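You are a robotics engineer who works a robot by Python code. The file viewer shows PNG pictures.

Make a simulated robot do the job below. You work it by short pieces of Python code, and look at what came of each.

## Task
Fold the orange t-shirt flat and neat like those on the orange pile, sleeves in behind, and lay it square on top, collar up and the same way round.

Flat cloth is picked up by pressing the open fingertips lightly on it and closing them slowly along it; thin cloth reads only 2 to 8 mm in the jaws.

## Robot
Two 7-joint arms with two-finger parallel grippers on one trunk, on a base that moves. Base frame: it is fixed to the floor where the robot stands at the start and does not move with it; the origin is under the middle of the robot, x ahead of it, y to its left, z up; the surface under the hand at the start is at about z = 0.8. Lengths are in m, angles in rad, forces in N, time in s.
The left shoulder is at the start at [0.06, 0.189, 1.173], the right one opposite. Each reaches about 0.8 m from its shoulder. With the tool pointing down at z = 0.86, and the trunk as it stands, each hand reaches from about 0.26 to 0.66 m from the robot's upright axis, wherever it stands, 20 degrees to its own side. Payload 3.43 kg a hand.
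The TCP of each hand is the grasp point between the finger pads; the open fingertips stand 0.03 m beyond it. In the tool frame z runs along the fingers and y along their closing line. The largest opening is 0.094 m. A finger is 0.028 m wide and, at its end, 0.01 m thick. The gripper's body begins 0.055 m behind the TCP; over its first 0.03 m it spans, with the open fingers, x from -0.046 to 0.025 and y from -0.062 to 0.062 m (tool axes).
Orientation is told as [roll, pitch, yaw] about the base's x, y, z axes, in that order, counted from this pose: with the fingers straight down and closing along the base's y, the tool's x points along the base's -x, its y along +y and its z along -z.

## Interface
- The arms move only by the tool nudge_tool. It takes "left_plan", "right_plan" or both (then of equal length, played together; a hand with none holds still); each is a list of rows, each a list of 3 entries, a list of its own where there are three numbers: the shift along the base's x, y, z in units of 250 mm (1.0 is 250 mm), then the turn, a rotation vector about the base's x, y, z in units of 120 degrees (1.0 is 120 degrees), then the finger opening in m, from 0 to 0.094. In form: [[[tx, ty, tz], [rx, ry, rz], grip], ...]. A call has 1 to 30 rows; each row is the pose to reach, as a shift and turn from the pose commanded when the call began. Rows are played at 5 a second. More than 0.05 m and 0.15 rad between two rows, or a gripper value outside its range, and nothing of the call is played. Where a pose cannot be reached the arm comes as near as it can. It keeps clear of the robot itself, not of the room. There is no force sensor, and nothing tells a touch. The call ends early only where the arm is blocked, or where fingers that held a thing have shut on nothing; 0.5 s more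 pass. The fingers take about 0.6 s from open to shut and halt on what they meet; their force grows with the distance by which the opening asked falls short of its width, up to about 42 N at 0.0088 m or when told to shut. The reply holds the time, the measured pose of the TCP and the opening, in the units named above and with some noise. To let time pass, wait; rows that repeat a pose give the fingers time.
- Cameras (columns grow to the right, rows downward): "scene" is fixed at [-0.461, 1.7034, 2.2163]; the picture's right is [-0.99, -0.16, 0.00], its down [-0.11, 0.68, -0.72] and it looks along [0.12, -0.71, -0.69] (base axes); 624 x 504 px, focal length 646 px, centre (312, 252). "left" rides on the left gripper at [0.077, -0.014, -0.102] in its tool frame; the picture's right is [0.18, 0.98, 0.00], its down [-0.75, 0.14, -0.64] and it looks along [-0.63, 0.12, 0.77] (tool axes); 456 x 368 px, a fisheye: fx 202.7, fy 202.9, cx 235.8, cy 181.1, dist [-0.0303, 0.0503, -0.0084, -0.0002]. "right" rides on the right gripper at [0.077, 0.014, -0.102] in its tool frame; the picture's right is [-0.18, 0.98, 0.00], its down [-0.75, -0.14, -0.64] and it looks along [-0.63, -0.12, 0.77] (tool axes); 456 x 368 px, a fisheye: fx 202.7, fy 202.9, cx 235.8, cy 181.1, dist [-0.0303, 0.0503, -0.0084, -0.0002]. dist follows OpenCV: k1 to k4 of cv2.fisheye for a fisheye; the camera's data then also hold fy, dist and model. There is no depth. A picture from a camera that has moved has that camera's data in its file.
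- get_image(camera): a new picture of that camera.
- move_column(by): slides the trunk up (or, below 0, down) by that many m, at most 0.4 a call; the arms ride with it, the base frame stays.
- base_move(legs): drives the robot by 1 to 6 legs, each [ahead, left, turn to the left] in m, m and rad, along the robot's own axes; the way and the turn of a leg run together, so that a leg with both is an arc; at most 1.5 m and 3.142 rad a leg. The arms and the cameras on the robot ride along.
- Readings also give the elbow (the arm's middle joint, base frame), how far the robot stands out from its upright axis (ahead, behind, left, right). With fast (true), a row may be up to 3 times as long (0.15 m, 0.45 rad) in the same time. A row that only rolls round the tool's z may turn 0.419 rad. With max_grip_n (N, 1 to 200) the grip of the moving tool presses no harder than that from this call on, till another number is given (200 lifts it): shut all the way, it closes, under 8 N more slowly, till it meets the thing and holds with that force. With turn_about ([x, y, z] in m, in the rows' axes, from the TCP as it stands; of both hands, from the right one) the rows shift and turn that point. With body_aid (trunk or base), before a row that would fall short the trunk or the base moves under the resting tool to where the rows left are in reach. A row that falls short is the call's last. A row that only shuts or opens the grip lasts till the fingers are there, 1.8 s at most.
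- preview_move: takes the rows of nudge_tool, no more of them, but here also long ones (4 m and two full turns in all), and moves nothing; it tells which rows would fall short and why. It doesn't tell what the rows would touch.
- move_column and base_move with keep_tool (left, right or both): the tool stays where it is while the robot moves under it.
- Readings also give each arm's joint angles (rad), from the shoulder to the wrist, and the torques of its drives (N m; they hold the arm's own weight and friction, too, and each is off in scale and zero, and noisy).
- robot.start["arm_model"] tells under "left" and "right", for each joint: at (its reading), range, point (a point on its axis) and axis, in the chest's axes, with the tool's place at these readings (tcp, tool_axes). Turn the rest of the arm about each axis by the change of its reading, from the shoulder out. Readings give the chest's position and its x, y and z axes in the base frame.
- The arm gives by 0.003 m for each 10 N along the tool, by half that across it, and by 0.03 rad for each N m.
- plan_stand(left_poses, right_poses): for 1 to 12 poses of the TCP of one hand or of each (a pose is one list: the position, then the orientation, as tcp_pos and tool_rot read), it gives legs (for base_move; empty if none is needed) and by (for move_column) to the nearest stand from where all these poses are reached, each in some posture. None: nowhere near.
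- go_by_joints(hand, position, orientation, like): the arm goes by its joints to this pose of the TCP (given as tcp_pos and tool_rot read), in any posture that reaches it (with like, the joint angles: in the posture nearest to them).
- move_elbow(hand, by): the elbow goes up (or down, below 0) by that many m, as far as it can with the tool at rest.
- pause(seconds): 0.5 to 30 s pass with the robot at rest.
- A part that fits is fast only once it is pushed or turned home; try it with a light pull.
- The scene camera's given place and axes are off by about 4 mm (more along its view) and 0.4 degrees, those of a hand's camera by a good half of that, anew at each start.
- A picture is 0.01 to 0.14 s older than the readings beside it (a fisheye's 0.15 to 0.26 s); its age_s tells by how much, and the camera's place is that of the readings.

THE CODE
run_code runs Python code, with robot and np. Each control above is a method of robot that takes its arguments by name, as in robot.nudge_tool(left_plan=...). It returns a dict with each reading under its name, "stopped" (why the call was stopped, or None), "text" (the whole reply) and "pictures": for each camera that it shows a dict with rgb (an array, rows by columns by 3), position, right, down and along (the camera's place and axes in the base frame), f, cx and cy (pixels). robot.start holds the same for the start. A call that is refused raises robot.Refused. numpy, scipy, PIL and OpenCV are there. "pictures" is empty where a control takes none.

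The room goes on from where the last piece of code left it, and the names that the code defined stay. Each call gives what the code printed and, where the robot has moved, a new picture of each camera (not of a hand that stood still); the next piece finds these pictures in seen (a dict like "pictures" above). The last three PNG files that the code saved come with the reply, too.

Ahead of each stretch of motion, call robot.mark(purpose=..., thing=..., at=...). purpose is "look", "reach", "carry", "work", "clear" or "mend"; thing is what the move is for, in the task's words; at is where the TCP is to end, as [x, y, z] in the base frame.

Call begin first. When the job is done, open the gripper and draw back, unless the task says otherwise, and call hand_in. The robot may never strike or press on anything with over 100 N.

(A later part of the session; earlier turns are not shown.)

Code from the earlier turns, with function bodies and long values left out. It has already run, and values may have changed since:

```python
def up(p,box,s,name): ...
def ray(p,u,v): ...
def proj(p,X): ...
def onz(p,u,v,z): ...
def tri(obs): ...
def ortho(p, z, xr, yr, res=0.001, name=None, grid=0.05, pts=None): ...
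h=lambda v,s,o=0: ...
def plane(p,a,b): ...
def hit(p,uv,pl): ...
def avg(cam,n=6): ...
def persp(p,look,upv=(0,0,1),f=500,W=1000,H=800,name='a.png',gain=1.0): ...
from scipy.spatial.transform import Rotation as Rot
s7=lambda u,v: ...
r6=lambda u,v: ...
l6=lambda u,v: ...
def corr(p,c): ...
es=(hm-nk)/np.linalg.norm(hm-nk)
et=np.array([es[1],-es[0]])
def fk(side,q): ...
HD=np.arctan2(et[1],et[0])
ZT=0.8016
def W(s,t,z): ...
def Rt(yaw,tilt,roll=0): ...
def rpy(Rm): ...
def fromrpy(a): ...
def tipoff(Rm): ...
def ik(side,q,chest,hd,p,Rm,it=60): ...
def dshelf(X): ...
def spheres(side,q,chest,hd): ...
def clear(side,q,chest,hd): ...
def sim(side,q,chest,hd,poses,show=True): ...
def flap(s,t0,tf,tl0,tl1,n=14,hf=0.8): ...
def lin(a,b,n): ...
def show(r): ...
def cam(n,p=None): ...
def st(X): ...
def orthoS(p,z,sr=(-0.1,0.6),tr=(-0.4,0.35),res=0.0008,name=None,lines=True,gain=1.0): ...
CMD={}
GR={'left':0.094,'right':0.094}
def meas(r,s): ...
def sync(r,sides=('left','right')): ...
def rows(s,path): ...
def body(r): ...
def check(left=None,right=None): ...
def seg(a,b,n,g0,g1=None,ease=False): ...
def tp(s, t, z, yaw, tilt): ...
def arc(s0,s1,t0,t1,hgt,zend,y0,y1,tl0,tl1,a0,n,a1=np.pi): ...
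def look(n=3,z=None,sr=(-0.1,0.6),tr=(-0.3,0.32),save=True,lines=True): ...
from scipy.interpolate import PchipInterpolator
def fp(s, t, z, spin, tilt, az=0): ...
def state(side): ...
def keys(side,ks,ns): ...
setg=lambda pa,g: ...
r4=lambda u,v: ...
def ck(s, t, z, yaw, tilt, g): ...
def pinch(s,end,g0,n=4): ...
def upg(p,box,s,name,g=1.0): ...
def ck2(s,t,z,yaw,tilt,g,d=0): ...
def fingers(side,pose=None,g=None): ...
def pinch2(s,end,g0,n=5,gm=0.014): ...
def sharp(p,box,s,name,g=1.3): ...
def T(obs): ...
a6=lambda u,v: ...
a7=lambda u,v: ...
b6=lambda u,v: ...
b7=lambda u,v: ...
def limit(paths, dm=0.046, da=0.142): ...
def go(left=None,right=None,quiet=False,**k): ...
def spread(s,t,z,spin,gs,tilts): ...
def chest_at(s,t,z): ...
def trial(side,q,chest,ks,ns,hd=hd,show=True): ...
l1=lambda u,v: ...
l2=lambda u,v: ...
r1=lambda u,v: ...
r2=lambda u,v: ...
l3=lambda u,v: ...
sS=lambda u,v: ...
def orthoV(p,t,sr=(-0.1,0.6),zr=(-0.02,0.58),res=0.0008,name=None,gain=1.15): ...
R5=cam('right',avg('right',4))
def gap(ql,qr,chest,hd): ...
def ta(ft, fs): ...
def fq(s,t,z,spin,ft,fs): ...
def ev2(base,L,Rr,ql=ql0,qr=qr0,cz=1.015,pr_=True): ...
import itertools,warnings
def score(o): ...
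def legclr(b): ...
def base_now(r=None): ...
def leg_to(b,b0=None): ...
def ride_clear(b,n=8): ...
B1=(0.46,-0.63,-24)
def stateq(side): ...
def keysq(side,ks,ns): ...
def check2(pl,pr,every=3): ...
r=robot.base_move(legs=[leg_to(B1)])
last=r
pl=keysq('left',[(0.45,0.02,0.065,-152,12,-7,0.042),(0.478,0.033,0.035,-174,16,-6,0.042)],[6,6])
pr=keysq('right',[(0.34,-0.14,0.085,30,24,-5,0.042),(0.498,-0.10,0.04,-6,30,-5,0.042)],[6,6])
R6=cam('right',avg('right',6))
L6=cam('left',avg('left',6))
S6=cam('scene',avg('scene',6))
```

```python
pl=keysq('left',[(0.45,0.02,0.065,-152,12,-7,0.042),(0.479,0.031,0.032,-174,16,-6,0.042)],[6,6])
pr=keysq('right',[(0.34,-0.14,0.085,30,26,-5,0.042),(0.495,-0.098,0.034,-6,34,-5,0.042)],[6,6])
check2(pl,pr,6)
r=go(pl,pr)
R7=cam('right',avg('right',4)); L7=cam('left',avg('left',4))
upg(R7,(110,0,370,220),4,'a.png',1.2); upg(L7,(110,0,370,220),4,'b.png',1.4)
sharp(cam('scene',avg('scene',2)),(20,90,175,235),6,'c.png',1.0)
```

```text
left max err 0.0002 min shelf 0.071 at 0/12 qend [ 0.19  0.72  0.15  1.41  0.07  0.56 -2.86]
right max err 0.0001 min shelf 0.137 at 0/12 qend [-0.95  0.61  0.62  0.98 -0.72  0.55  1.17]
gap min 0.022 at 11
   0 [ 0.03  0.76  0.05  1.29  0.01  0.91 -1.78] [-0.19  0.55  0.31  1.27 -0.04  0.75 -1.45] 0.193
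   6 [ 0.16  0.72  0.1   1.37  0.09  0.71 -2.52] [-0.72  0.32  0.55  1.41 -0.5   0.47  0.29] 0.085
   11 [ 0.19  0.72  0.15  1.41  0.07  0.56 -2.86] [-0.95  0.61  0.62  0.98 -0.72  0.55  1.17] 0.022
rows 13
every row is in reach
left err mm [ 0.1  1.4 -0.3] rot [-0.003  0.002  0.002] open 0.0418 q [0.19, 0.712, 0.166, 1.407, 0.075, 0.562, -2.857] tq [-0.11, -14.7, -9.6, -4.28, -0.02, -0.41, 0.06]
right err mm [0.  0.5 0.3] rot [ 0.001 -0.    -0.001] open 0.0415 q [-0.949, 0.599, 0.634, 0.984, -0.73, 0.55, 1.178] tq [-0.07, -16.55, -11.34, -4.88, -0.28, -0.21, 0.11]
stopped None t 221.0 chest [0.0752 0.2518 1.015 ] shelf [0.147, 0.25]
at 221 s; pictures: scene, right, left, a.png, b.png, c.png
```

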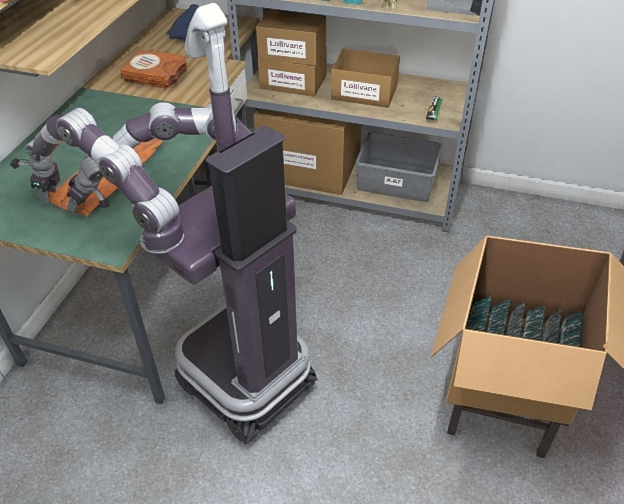

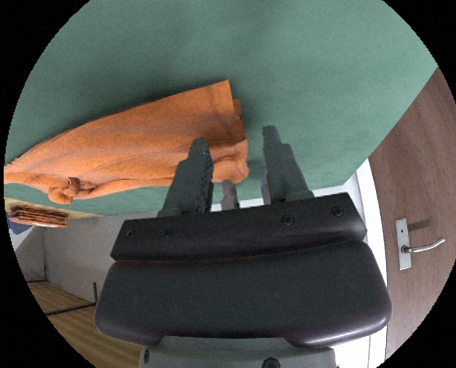

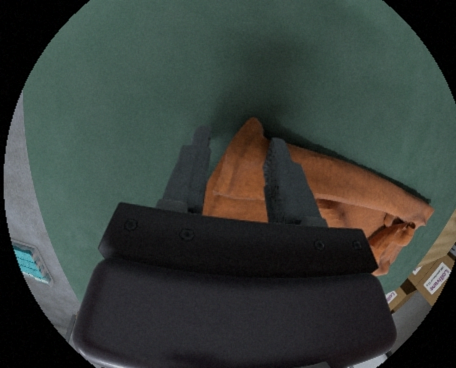

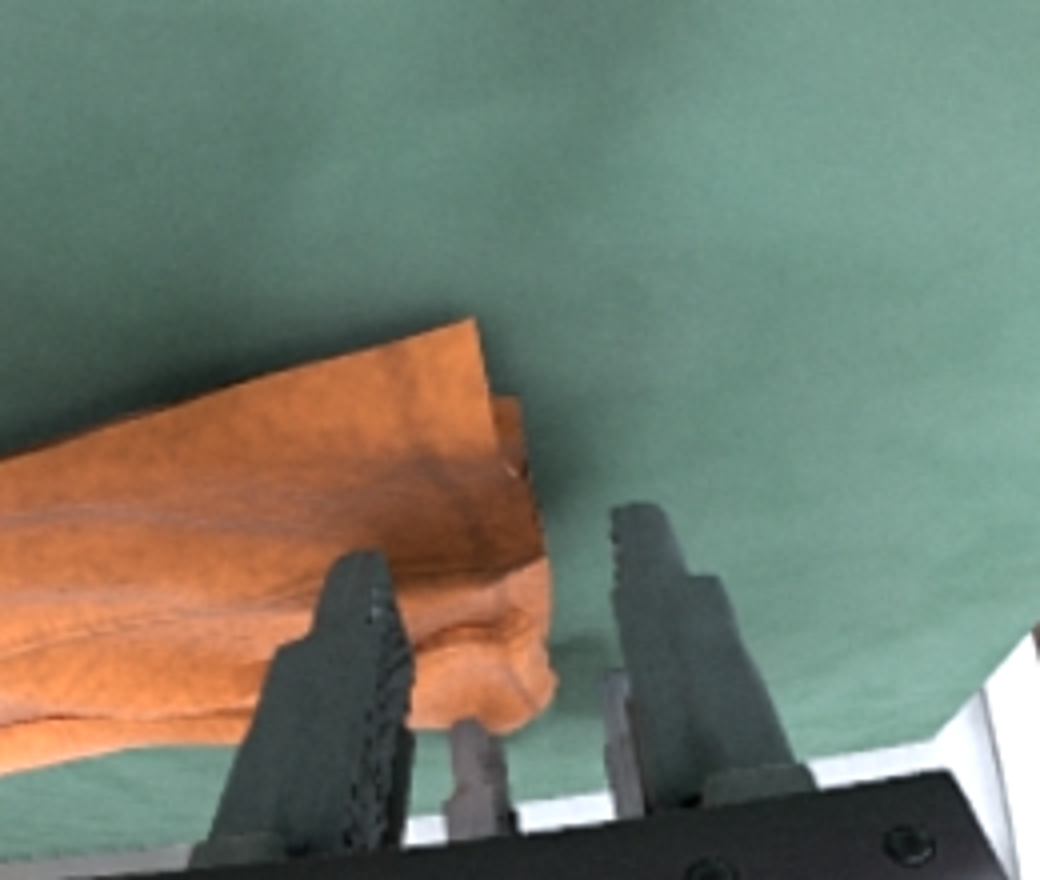

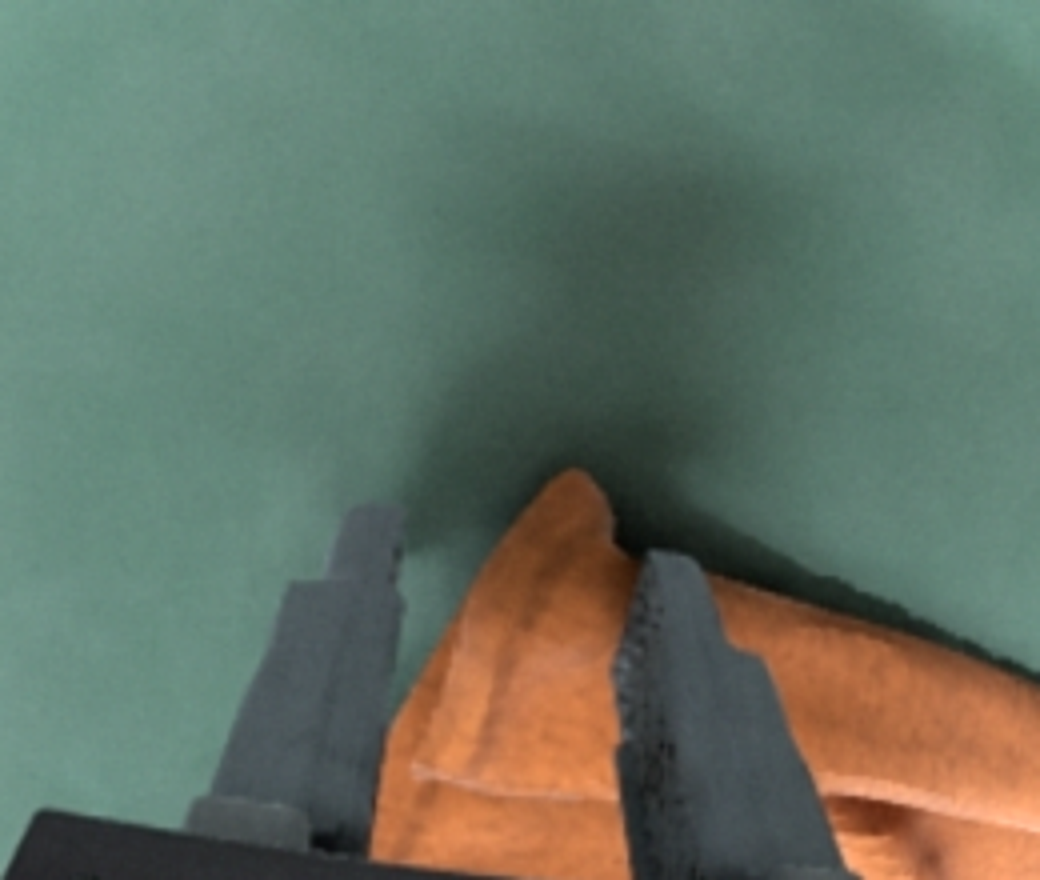

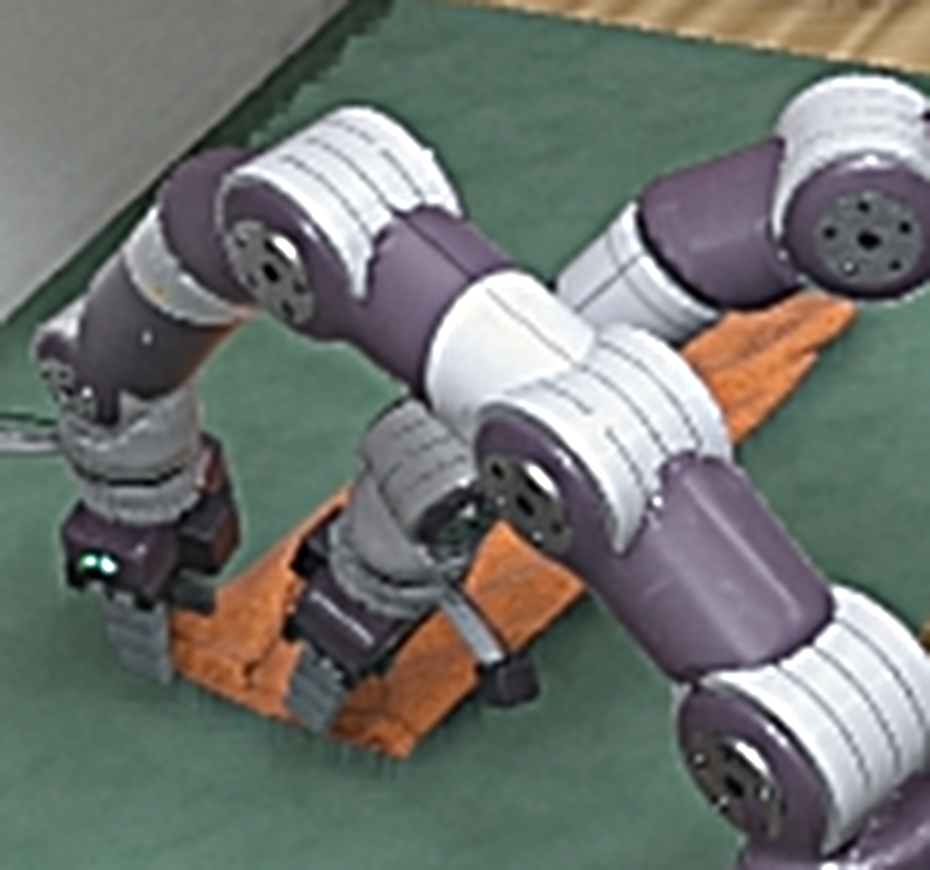

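```python
orthoV(R7,-0.045,(0.0,0.35),(-0.02,0.09),res=0.0004,name='a.png',gain=1.1)
sharp(R5,(220,50,330,160),8,'b.png',1.0)
sharp(L7,(360,190,445,285),9,'c.png',1.4)
for n,p,z in (('R',R7,0.002),('L',L7,0.011)):
    print(n,st(p['position']).round(3),round(p['position'][2]-ZT,3))
r7=lambda u,v:(R7,h(u,4,110),h(v,4,0)); l7=lambda u,v:(L7,h(u,4,110),h(v,4,0))
for z in (-0.002,0.003,0.008): print(z,[st(onz(*r7(*p),ZT+z)).round(4).tolist() for p in [(475,319),(520,398),(528,480)]])
for z in (0.006,0.011,0.016): print(z,[st(onz(*l7(*p),ZT+z)).round(4).tolist() for p in [(575,468),(470,590),(390,730),(413,768)]])
```

```text
R [ 0.523 -0.238] 0.103
L [0.519 0.067] 0.173
-0.002 [[0.5004, -0.1343], [0.5027, -0.1088], [0.4975, -0.0776]]
0.003 [[0.5014, -0.1393], [0.5037, -0.115], [0.4987, -0.0853]]
0.008 [[0.5025, -0.1442], [0.5046, -0.1212], [0.4999, -0.093]]
0.006 [[0.4674, 0.0565], [0.482, 0.025], [0.4914, -0.0111], [0.4839, -0.0198]]
0.011 [[0.4689, 0.0568], [0.4831, 0.0262], [0.4922, -0.0087], [0.4849, -0.0172]]
0.016 [[0.4705, 0.0571], [0.4842, 0.0275], [0.493, -0.0064], [0.486, -0.0146]]
at 221 s; pictures: a.png, b.png, c.png
```

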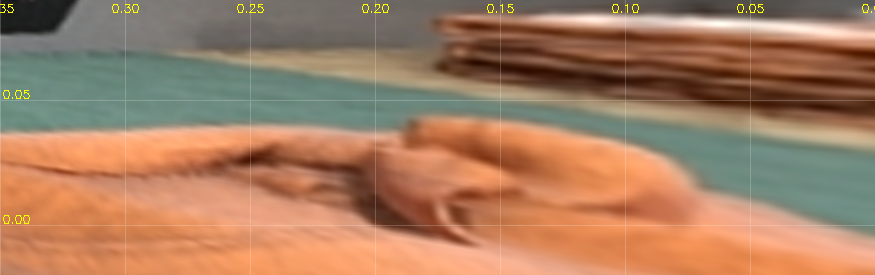

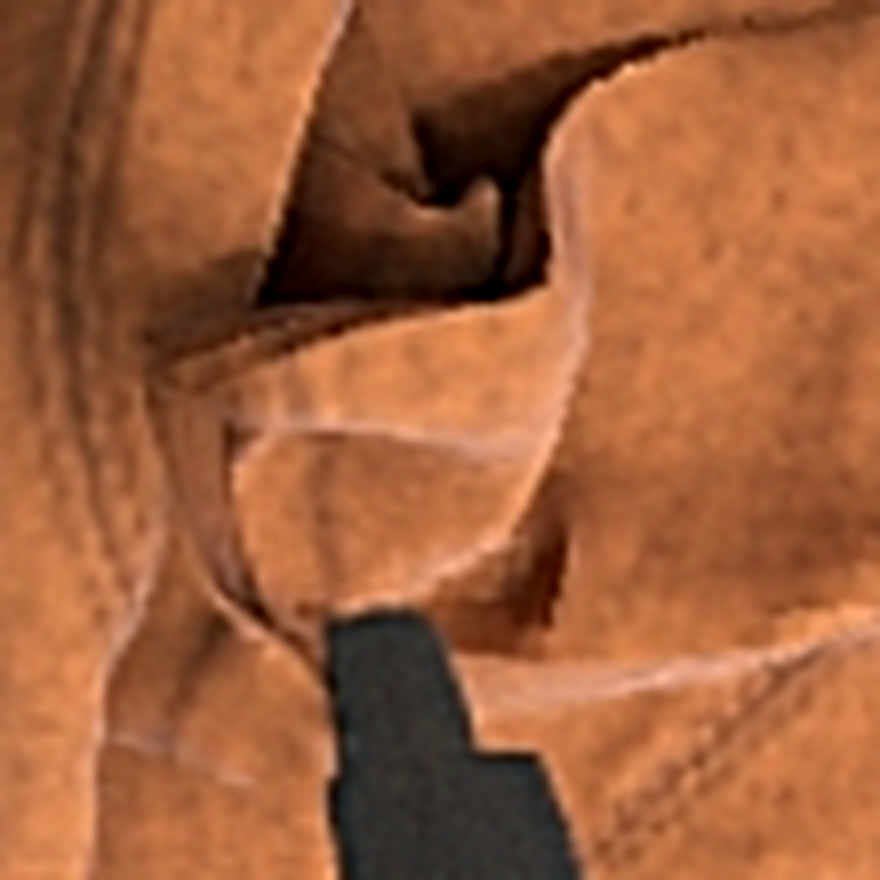

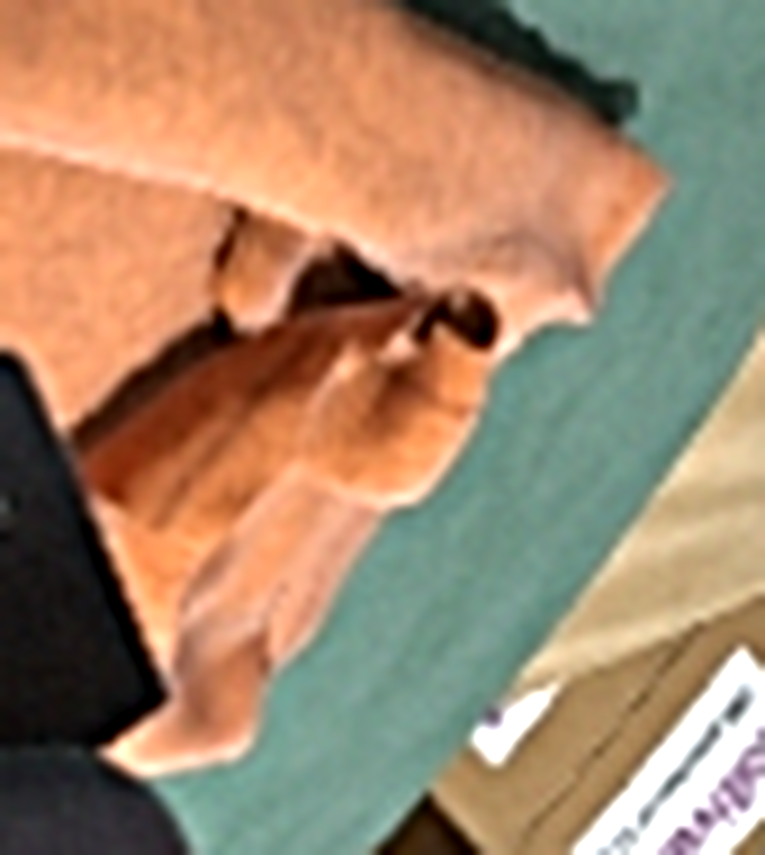

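```python
pl=keysq('left',[(0.477,0.030,0.019,-175,16,-6,0.042),(0.477,0.030,0.0115,-175,16,-6,0.042)],[2,2])
pr=keysq('right',[(0.4935,-0.096,0.016,-5,34,-5,0.042),(0.4935,-0.096,0.007,-5,34,-5,0.042)],[2,2])
r=go(pl,pr)
R7=cam('right',avg('right',2)); L7=cam('left',avg('left',2))
upg(R7,(140,50,340,220),5,'a.png',1.2); upg(L7,(140,50,340,220),5,'b.png',1.4)
```

```text
left err mm [0.3 1.7 0.3] rot [-0.001  0.001 -0.003] open 0.042 q [0.187, 0.74, 0.185, 1.401, 0.079, 0.52, -2.882] tq [0.35, -14.94, -9.2, -4.01, 0.08, -0.28, 0.0]
right err mm [0.  0.3 0.9] rot [-0.001  0.006  0.002] open 0.0415 q [-0.944, 0.653, 0.651, 0.955, -0.764, 0.52, 1.194] tq [-0.64, -15.13, -10.59, -4.47, -0.14, -0.06, 0.13]
stopped None t 222.2 chest [0.075  0.2518 1.015 ] shelf [0.153, 0.261]
at 222 s; pictures: scene, right, left, a.png, b.png
```

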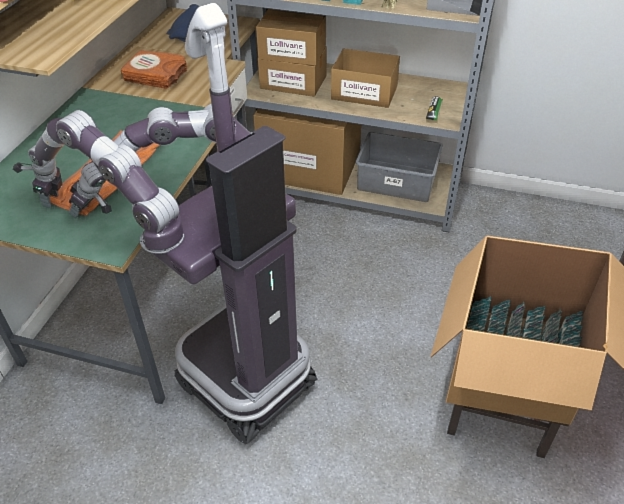

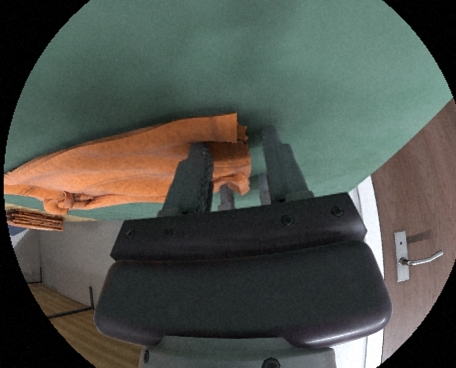

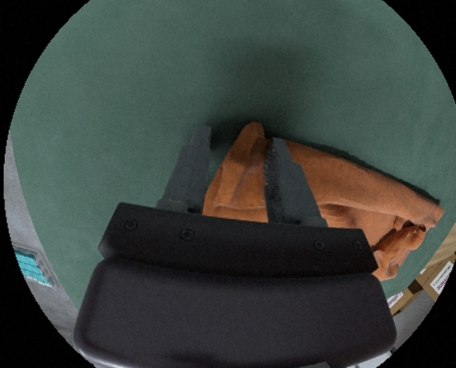

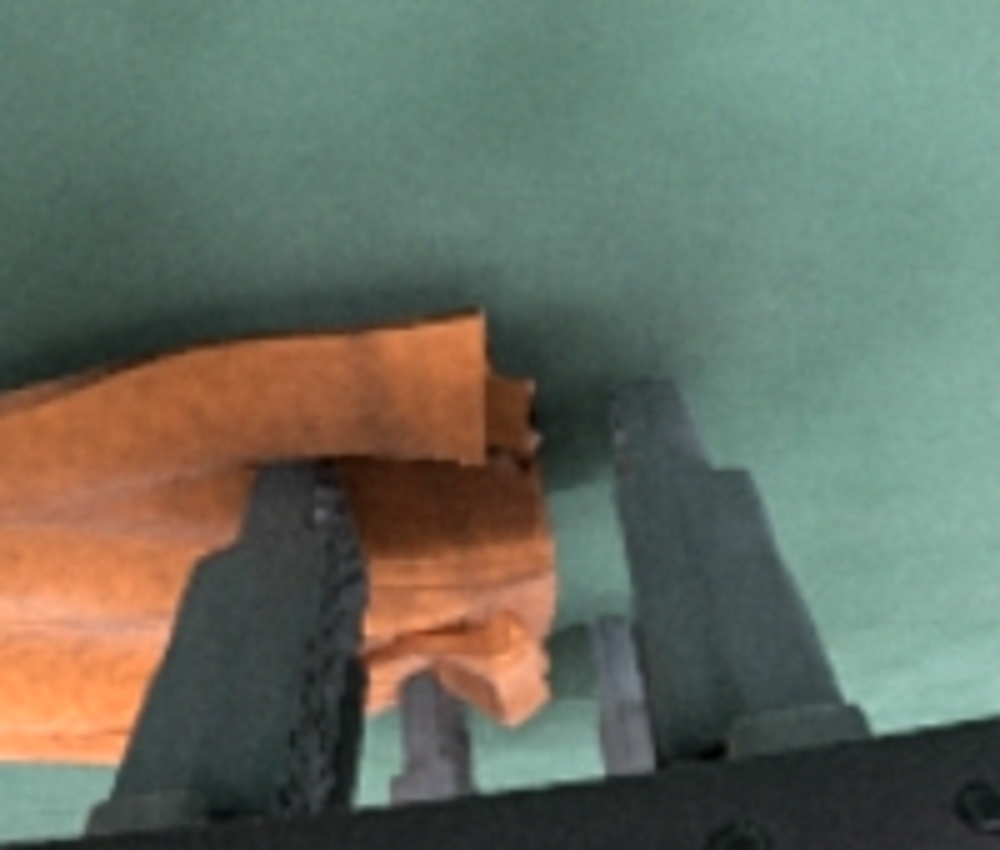

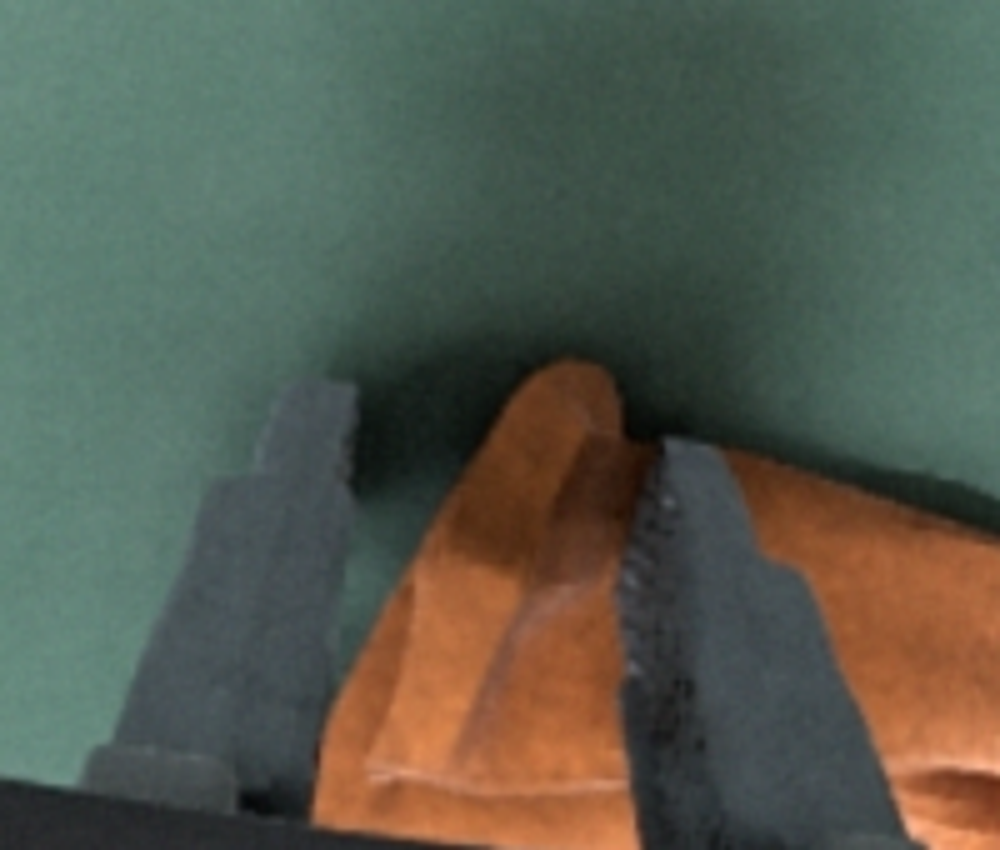

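```python
pl=keysq('left',[(0.477,0.030,0.0085,-175,16,-6,0.042)],[1]); pr=keysq('right',[(0.4935,-0.096,0.0055,-5,34,-5,0.042)],[1])
r=go(pl,pr)
def endq(side,gend=0.006,dz=0.0):
    v=stateq(side); p,Q=CMD[side]; y=Q[:,1]*np.sign(-(Q[:2,1]@es))*INW   # towards the inner finger
    return (p+y*(v[6]-gend)/2+[0,0,dz],Q)
INW=1
pl=pinch2('left',endq('left',dz=-0.001),0.042,4); pr=pinch2('right',endq('right',dz=-0.001),0.042,4)
print([np.r_[st(p+0.03*Q[:,2]),(p+0.03*Q[:,2])[2]-ZT].round(4) for p,Q,g in (pl[-1],pr[-1])])
pl+=[pl[-1]]*2; pr+=[pr[-1]]*2
r=go(pl,pr)
a,b=stateq('left'),stateq('right')
pl=keysq('left',[(a[0]-0.014,a[1]-0.002,0.05,-175,16,-4,0)],[3]); pr=keysq('right',[(b[0]-0.014,b[1]-0.002,0.048,-5,34,-3,0)],[3])
robot.mark(purpose='work',thing='orange t-shirt hem (fold up to the collar)',at=fq(0.06,-0.14,0.02,0,25,10)[0].tolist())
r=go(pl,pr)
R7=cam('right',avg('right',1)); L7=cam('left',avg('left',1))
upg(R7,(110,20,370,240),4,'a.png',1.2); upg(L7,(110,20,370,240),4,'b.png',1.4)
sharp(cam('scene',avg('scene',2)),(20,130,135,235),8,'c.png',1.0)
```

```text
left err mm [0.3 1.7 3. ] rot [-0.001  0.    -0.004] open 0.0418 q [0.187, 0.744, 0.185, 1.4, 0.075, 0.518, -2.88] tq [0.08, -11.6, -7.74, -3.24, -0.08, -0.06, 0.06]
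right err mm [0.  0.5 1.9] rot [-0.001  0.004  0.004] open 0.0415 q [-0.944, 0.656, 0.651, 0.949, -0.766, 0.52, 1.196] tq [-0.58, -13.91, -9.57, -3.95, 0.04, -0.06, 0.2]
stopped None t 222.7 chest [0.0741 0.2516 1.0152] shelf [0.153, 0.261]
[array([0.4592, 0.0315, 0.0098]), array([ 0.4756, -0.0973,  0.0052])]
left err mm [0.1 2.2 1.7] rot [ 0.002  0.005 -0.001] open 0.005 q [0.15, 0.766, 0.175, 1.368, 0.049, 0.541, -2.819] tq [-1.87, -12.63, -8.6, -4.1, 0.31, -0.41, 0.09]
right err mm [0.3 2.7 2.6] rot [ 0.    -0.003  0.002] open 0.0045 q [-0.915, 0.606, 0.695, 0.984, -0.801, 0.482, 1.215] tq [0.82, -13.08, -8.9, -3.43, -0.11, 0.5, 0.08]
stopped None t 224.4 chest [0.0743 0.2524 1.0148] shelf [0.143, 0.257]
left err mm [0.3 1.5 0.7] rot [0.001 0.002 0.   ] open 0.005 q [0.106, 0.719, 0.134, 1.354, -0.031, 0.646, -2.717] tq [0.13, -14.51, -10.21, -4.85, -0.09, -0.32, 0.05]
right err mm [0.3 0.4 0.4] rot [-0.004  0.005  0.002] open 0.0043 q [-0.878, 0.501, 0.653, 1.087, -0.688, 0.475, 1.086] tq [0.16, -15.1, -11.67, -5.14, -0.11, -0.16, 0.05]
stopped None t 225.6 chest [0.0744 0.2514 1.0149] shelf [0.112, 0.226]
at 226 s; pictures: scene, right, left, a.png, b.png, c.png
```

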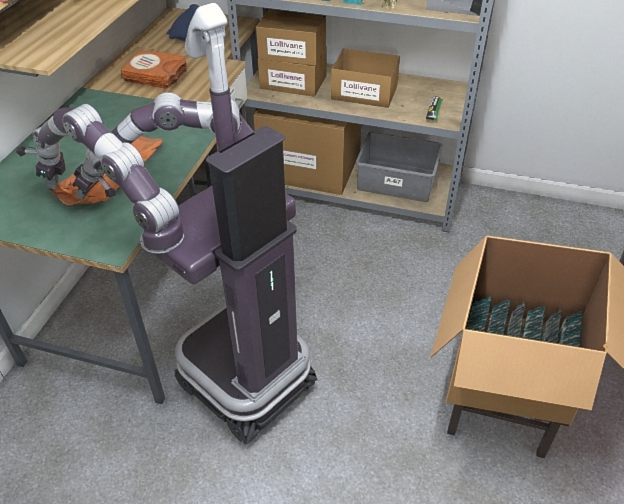

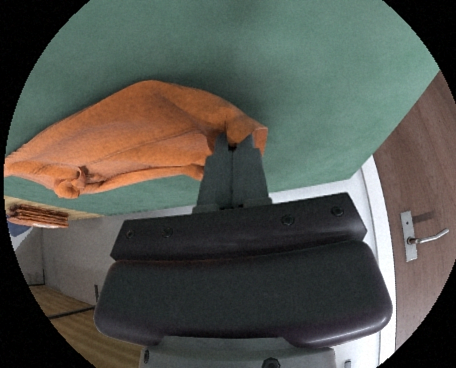

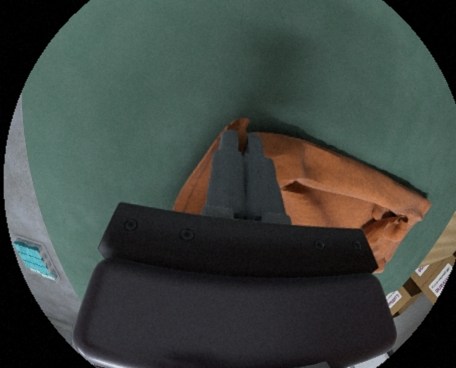

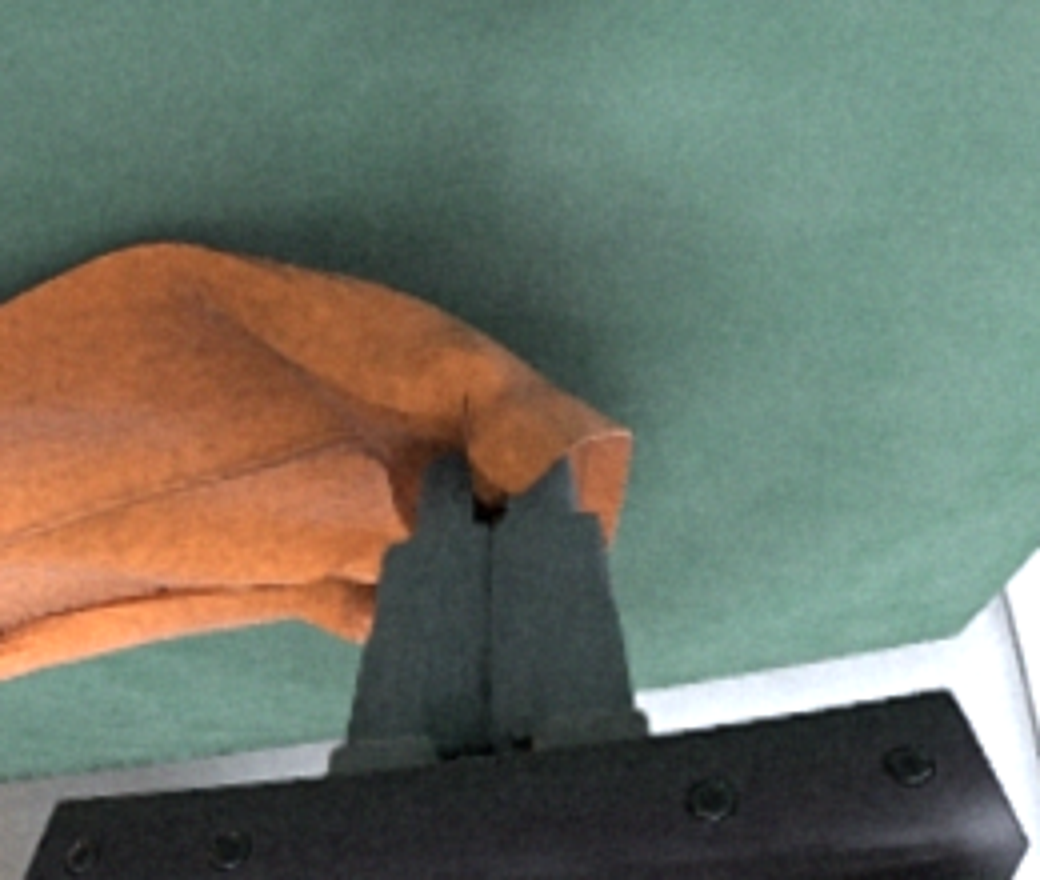

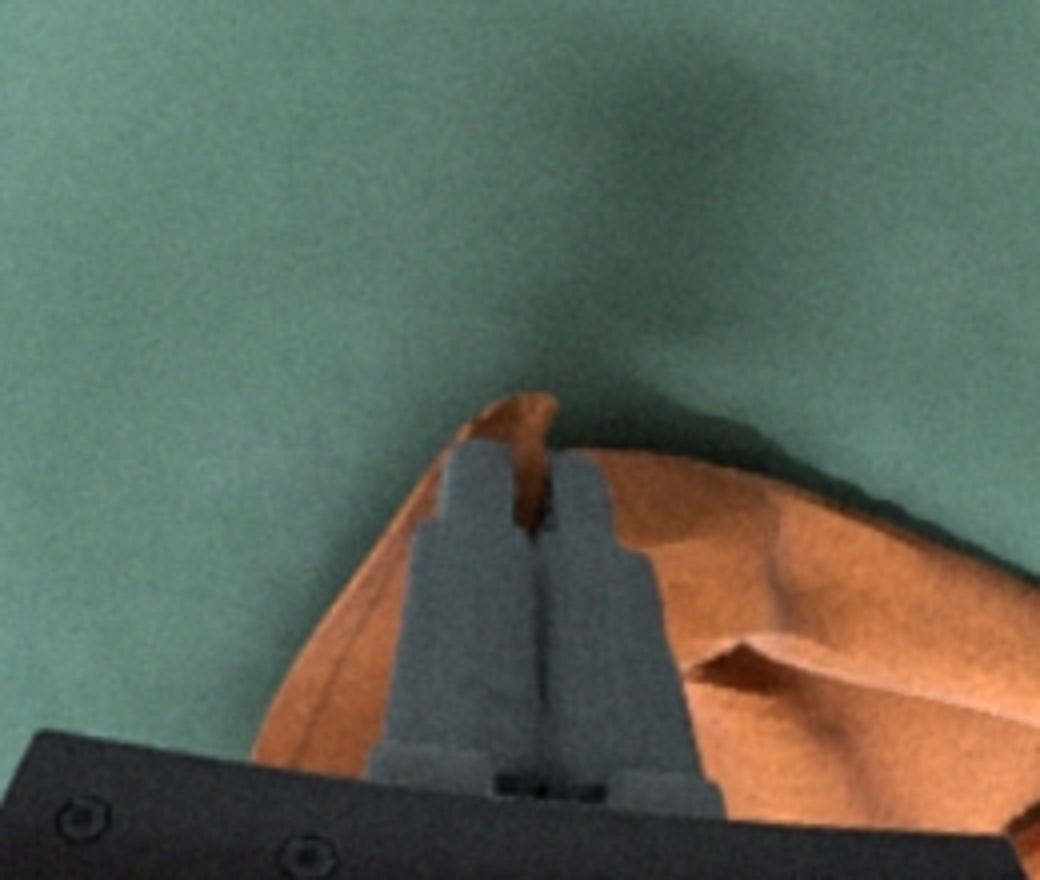

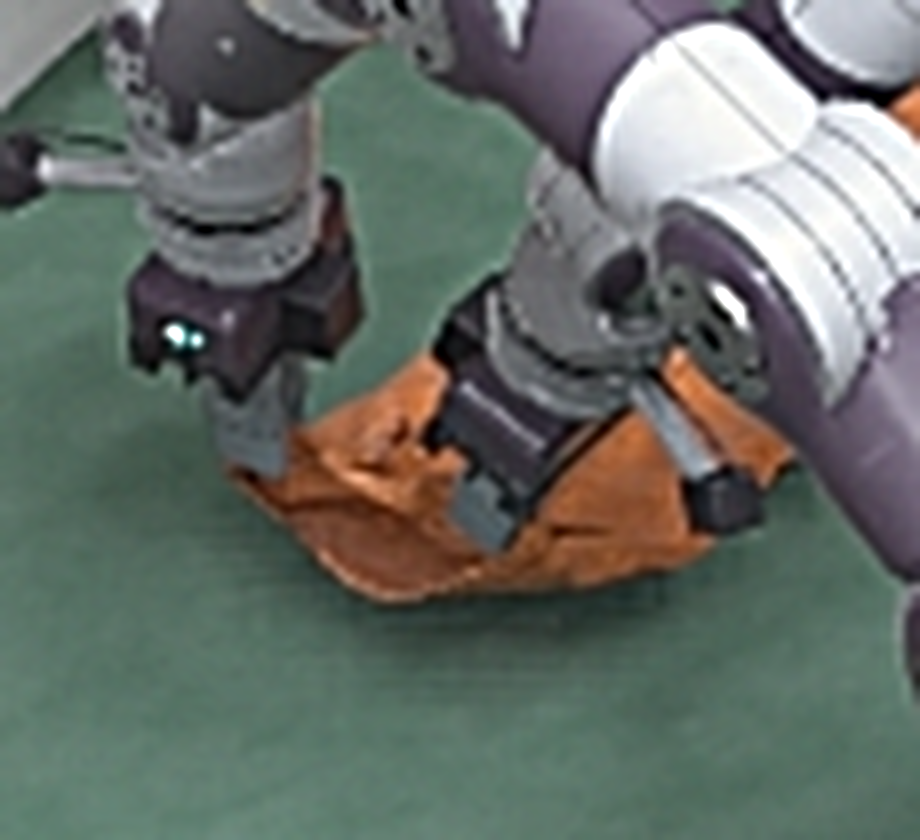

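```python
ql,qr=np.array(last['left_joint angles']),np.array(last['right_joint angles']); b0=base_now(); print(b0,stateq('left').round(3),stateq('right').round(3))
print('apex, present stand')
for z,fl,fr in ((0.15,22,34),(0.17,28,36),(0.19,32,40)):
    x=0.467-z
    o=ev2(tuple(b0.round(3)),(x-0.006,0.016,z,-178,fl,0),(x+0.006,-0.112,z,-3,fr,0),ql,qr)
print('end')
res=[]
for sb,tb,hb,fl,fr in itertools.product((0.15,0.25,0.33),(-0.58,-0.63),(-24,-34),(18,24,30),(22,28,34)):
    o=ev2((sb,tb,hb),(0.045,-0.002,0.012,-180,fl,11),(0.045,-0.14,0.008,0,fr,11),pr_=False); res.append((score(o),(sb,tb,hb,fl,fr),o))
res.sort(key=lambda x:-x[0])
for s_,k,o in res[:14]: print(round(s_,2),k,o[0].round(2),o[1].round(2),np.round(o[4:],3))
```

```text
[  0.46054002  -0.6279224  -23.50451549] [ 4.45e-01  3.00e-02  5.00e-02 -1.75e+02  1.60e+01 -4.00e+00  0.00e+00] [ 0.462 -0.099  0.048 -5.    34.    -3.     0.   ]
apex, present stand
(np.float64(0.461), np.float64(-0.628), np.float64(-23.505)) (-178, 22, 0) (-3, 34, 0) 
    L [-0.2   0.89 -0.21  1.22 -0.27  0.94 -2.37] R [-0.55  0.23  0.48  1.45 -0.21  0.4   0.36] err 0.004 0.000 gap 0.018 shelf 0.016 0.157
(np.float64(0.461), np.float64(-0.628), np.float64(-23.505)) (-178, 28, 0) (-3, 36, 0) 
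    L [-0.26  0.78 -0.02  1.09 -0.37  0.93 -2.27] R [-0.51  0.19  0.46  1.49 -0.15  0.39  0.27] err 0.000 0.000 gap 0.010 shelf 0.018 0.153
(np.float64(0.461), np.float64(-0.628), np.float64(-23.505)) (-178, 32, 0) (-3, 40, 0) 
    L [-0.31  0.82 -0.1   1.09 -0.45  0.94 -2.2 ] R [-0.46  0.16  0.42  1.56 -0.1   0.31  0.19] err 0.000 0.000 gap 0.012 shelf 0.023 0.149
end
0.72 (0.25, -0.63, -34, 24, 28) [-0.18  0.98  0.08  1.12 -0.57  0.86 -2.05] [-0.47  0.56  0.5   1.39  0.81  0.32 -0.8 ] [0.037 0.141 0.256]
0.67 (0.25, -0.58, -34, 18, 22) [-0.22  0.89  0.1   1.23 -0.47  0.88 -2.06] [-0.45  0.48  0.48  1.54  0.7   0.36 -0.73] [0.041 0.11  0.232]
0.65 (0.15, -0.63, -34, 18, 22) [-0.    0.79  0.16  1.37 -0.51  0.73 -2.21] [-0.69  0.66  0.34  1.39  0.4   0.38 -0.21] [0.035 0.112 0.233]
0.51 (0.25, -0.58, -34, 18, 28) [-0.22  0.89  0.1   1.23 -0.47  0.88 -2.06] [-0.45  0.32  0.73  1.47  1.03  0.28 -1.05] [0.058 0.11  0.254]
0.51 (0.25, -0.58, -34, 24, 28) [-0.25  0.84  0.16  1.31 -0.63  0.79 -1.9 ] [-0.45  0.32  0.73  1.47  1.03  0.28 -1.05] [0.044 0.122 0.254]
0.43 (0.15, -0.63, -24, 18, 22) [-0.19  0.92  0.09  1.19 -0.46  0.83 -2.27] [-0.54  0.55  0.41  1.52  0.48  0.29 -0.28] [0.028 0.124 0.233]
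0.43 (0.15, -0.58, -34, 18, 22) [-0.06  0.65  0.23  1.55 -0.58  0.65 -2.06] [-0.7   0.49  0.45  1.57  0.55  0.26 -0.37] [0.044 0.095 0.232]
0.37 (0.25, -0.58, -24, 24, 28) [-0.42  0.98  0.08  1.12 -0.57  0.89 -1.99] [-0.28  0.15  0.9   1.51  1.15  0.26 -1.17] [0.04  0.137 0.252]
0.35 (0.25, -0.63, -34, 24, 34) [-0.18  0.98  0.08  1.12 -0.57  0.86 -2.05] [-0.47  0.38  0.82  1.25  1.14  0.25 -1.13] [0.055 0.141 0.28 ]
0.35 (0.25, -0.63, -34, 30, 34) [-0.21  0.91  0.15  1.2  -0.75  0.77 -1.87] [-0.47  0.38  0.82  1.25  1.14  0.25 -1.13] [0.037 0.154 0.28 ]
0.32 (0.25, -0.58, -34, 18, 34) [-0.22  0.89  0.1   1.23 -0.47  0.88 -2.06] [-0.45  0.11  1.1   1.29  1.31  0.25 -1.31] [0.068 0.11  0.28 ]
0.32 (0.25, -0.58, -34, 24, 34) [-0.25  0.84  0.16  1.31 -0.63  0.79 -1.9 ] [-0.45  0.11  1.1   1.29  1.31  0.25 -1.31] [0.056 0.122 0.28 ]
0.32 (0.25, -0.58, -34, 30, 34) [-0.28  0.78  0.23  1.36 -0.82  0.73 -1.7 ] [-0.45  0.11  1.1   1.29  1.31  0.25 -1.31] [0.037 0.136 0.28 ]
0.29 (0.15, -0.58, -34, 24, 22) [-0.09  0.59  0.31  1.6  -0.81  0.58 -1.82] [-0.7   0.49  0.45  1.57  0.55  0.26 -0.37] [0.024 0.109 0.232]
at 226 s; pictures: none, as the robot has not moved
```

```python
bb=tuple(float(x) for x in b0.round(3))
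o=ev2(bb,(0.344,0.022,0.125,-177,24,0),(0.356,-0.107,0.122,-3,37,0),ql,qr)
for sb in (0.27,0.25):
    b2=(sb,-0.628-(0.46-sb)*0.06,bb[2]); x=0.35-(0.46-sb); dt=-(0.46-sb)*0.06
    o2=ev2(b2,(x-0.006,0.022+dt,0.125,-177,24,0),(x+0.006,-0.107+dt,0.122,-3,37,0),o[0],o[1])
    o3=ev2(b2,(0.055,-0.004,0.025,-180,24,0),(0.062,-0.133,0.022,0,32,0),o2[0],o2[1])
    for fl,fr in ((26,30),(30,34)):
        o4=ev2(b2,(0.045,-0.002,0.012,-180,fl,11),(0.045,-0.14,0.008,0,fr,11),o3[0],o3[1])
```

```text
(0.461, -0.628, -23.505) (-177, 24, 0) (-3, 37, 0) 
    L [-0.15  0.73  0.05  1.23 -0.31  0.8  -2.35] R [-0.64  0.24  0.59  1.42 -0.47  0.3   0.69] err 0.000 0.000 gap 0.032 shelf 0.039 0.178
(0.27, -0.6394, -23.505) (-177, 24, 0) (-3, 37, 0) 
    L [-0.15  0.73  0.05  1.23 -0.31  0.8  -2.35] R [-0.64  0.24  0.59  1.41 -0.48  0.3   0.69] err 0.000 0.000 gap 0.032 shelf 0.048 0.195
(0.27, -0.6394, -23.505) (-180, 24, 0) (0, 32, 0) 
    L [-0.32  1.05  0.04  0.98 -0.39  0.8  -2.18] R [-0.38  0.48  0.44  1.62  0.29  0.05 -0.31] err 0.000 0.000 gap 0.032 shelf 0.141 0.252
(0.27, -0.6394, -23.505) (-180, 26, 11) (0, 30, 11) 
    L [-0.38  1.33 -0.32  1.03 -0.56  0.94 -2.1 ] R [-0.25  0.25  1.    1.15  0.82  0.34 -0.84] err 0.014 0.000 gap 0.026 shelf 0.169 0.264
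(0.27, -0.6394, -23.505) (-180, 30, 11) (0, 34, 11) 
    L [-0.4   1.29 -0.21  0.96 -0.63  0.94 -2.04] R [-0.24  0.13  1.24  1.02  0.93  0.31 -0.94] err 0.003 0.000 gap 0.028 shelf 0.176 0.280
(0.25, -0.6406000000000001, -23.505) (-177, 24, 0) (-3, 37, 0) 
    L [-0.15  0.73  0.05  1.23 -0.31  0.8  -2.35] R [-0.64  0.24  0.59  1.41 -0.48  0.3   0.69] err 0.000 0.000 gap 0.032 shelf 0.049 0.197
(0.25, -0.6406000000000001, -23.505) (-180, 24, 0) (0, 32, 0) 
    L [-0.29  0.98  0.07  1.06 -0.4   0.74 -2.19] R [-0.43  0.49  0.43  1.62 -0.23  0.05  0.25] err 0.000 0.000 gap 0.033 shelf 0.137 0.252
(0.25, -0.6406000000000001, -23.505) (-180, 26, 11) (0, 30, 11) 
    L [-0.36  1.26 -0.21  1.01 -0.56  0.94 -2.12] R [-0.29  0.86 -0.23  1.99 -1.61 -0.22  1.61] err 0.004 0.000 gap 0.029 shelf 0.163 0.257
(0.25, -0.6406000000000001, -23.505) (-180, 30, 11) (0, 34, 11) 
    L [-0.38  1.12  0.04  0.92 -0.65  0.9  -2.04] R [-0.29  0.81 -0.14  2.   -1.09 -0.25  1.08] err 0.000 0.000 gap 0.030 shelf 0.172 0.267
at 226 s; pictures: none, as the robot has not moved
```

```python
pl=keysq('left',[(0.40,0.026,0.085,-176,20,-2,0),(0.354,0.022,0.114,-177,23,0,0)],[3,3])
pr=keysq('right',[(0.414,-0.103,0.082,-4,34,-1,0),(0.366,-0.107,0.111,-3,33,0,0)],[3,3])
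check2(pl,pr,5)
r=go(pl,pr)
sharp(cam('scene',avg('scene',1)),(20,100,175,235),6,'c.png',1.0)
b1=base_now(); print(b1,leg_to((b1[0]-0.21,b1[1]-0.013,b1[2])))
```

```text
left max err 0.0000 min shelf 0.044 at 5/6 qend [-0.12  0.72  0.07  1.25 -0.29  0.78 -2.38]
right max err 0.0000 min shelf 0.169 at 5/6 qend [-0.66  0.31  0.55  1.36 -0.36  0.39  0.59]
gap min 0.022 at 5
   0 [ 0.06  0.71  0.13  1.35 -0.08  0.65 -2.65] [-0.84  0.45  0.66  1.14 -0.66  0.44  1.04] 0.035
   5 [-0.12  0.72  0.07  1.25 -0.29  0.78 -2.38] [-0.66  0.31  0.55  1.36 -0.36  0.39  0.59] 0.022
   5 [-0.12  0.72  0.07  1.25 -0.29  0.78 -2.38] [-0.66  0.31  0.55  1.36 -0.36  0.39  0.59] 0.022
rows 6
every row is in reach
left err mm [ 0.1  0.9 -0.4] rot [-0.001  0.003 -0.001] open 0.005 q [-0.122, 0.707, 0.075, 1.255, -0.286, 0.773, -2.384] tq [0.4, -15.17, -10.4, -5.21, -0.16, -0.46, 0.01]
right err mm [0.3 0.3 0.7] rot [-0.003 -0.     0.001] open 0.0043 q [-0.661, 0.295, 0.56, 1.354, -0.368, 0.391, 0.6] tq [-0.59, -12.91, -10.79, -5.39, -0.12, -0.39, 0.11]
stopped None t 227.7 chest [0.0744 0.2511 1.015 ] shelf [0.043, 0.169]
[  0.4605576   -0.62782396 -23.50451549] [0.07183110927417911, -0.19776069311276429, 0.0]
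at 228 s; pictures: scene, right, left, c.png
```

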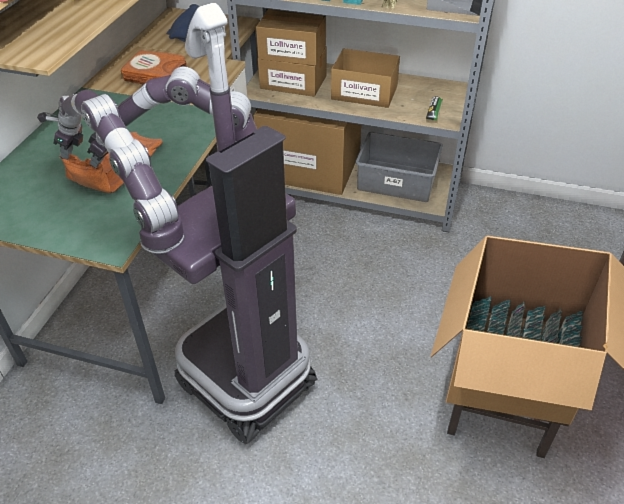

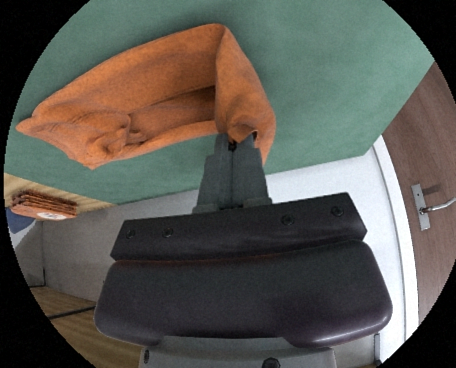

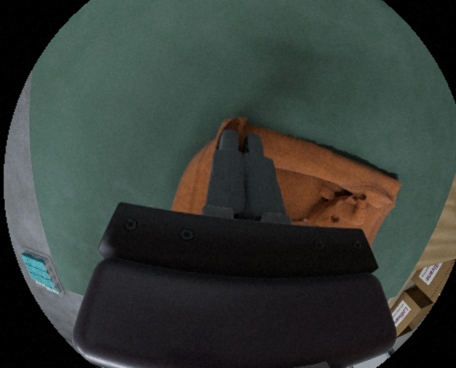

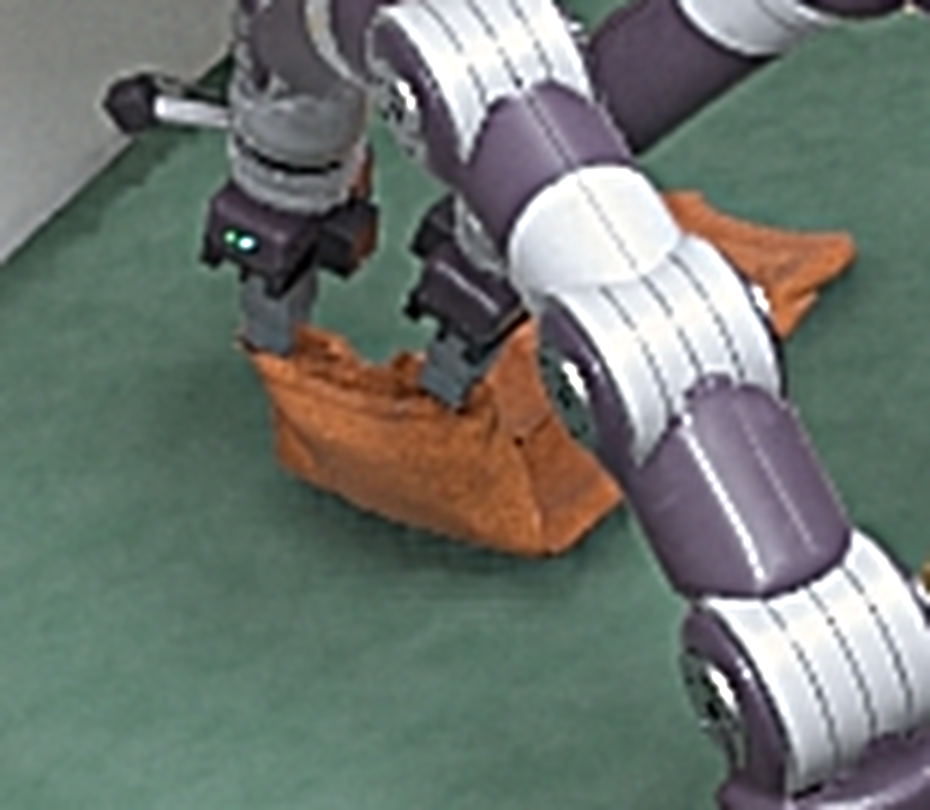

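```python
r=robot.base_move(legs=[leg_to((b1[0]-0.21,b1[1]-0.013,b1[2]))]); last=r; sync(r); print(r['stopped'],base_now(),stateq('left').round(3),stateq('right').round(3),r['left_opening'],r['right_opening'])
R7=cam('right',avg('right',1)); L7=cam('left',avg('left',1))
upg(R7,(0,0,456,260),2,'a.png',1.15); upg(L7,(0,20,456,280),2,'b.png',1.4)
sharp(cam('scene',avg('scene',2)),(50,90,185,215),7,'c.png',1.0)
```

```text
None [  0.25135161  -0.64571393 -23.61910705] [ 1.43000e-01  6.00000e-03  1.13000e-01 -1.77062e+02  2.29540e+01
 -6.90000e-02  0.00000e+00] [ 0.154 -0.123  0.112 -2.931 33.042 -0.156  0.   ] 0.005 0.0043
at 230 s; pictures: scene, right, left, a.png, b.png, c.png
```

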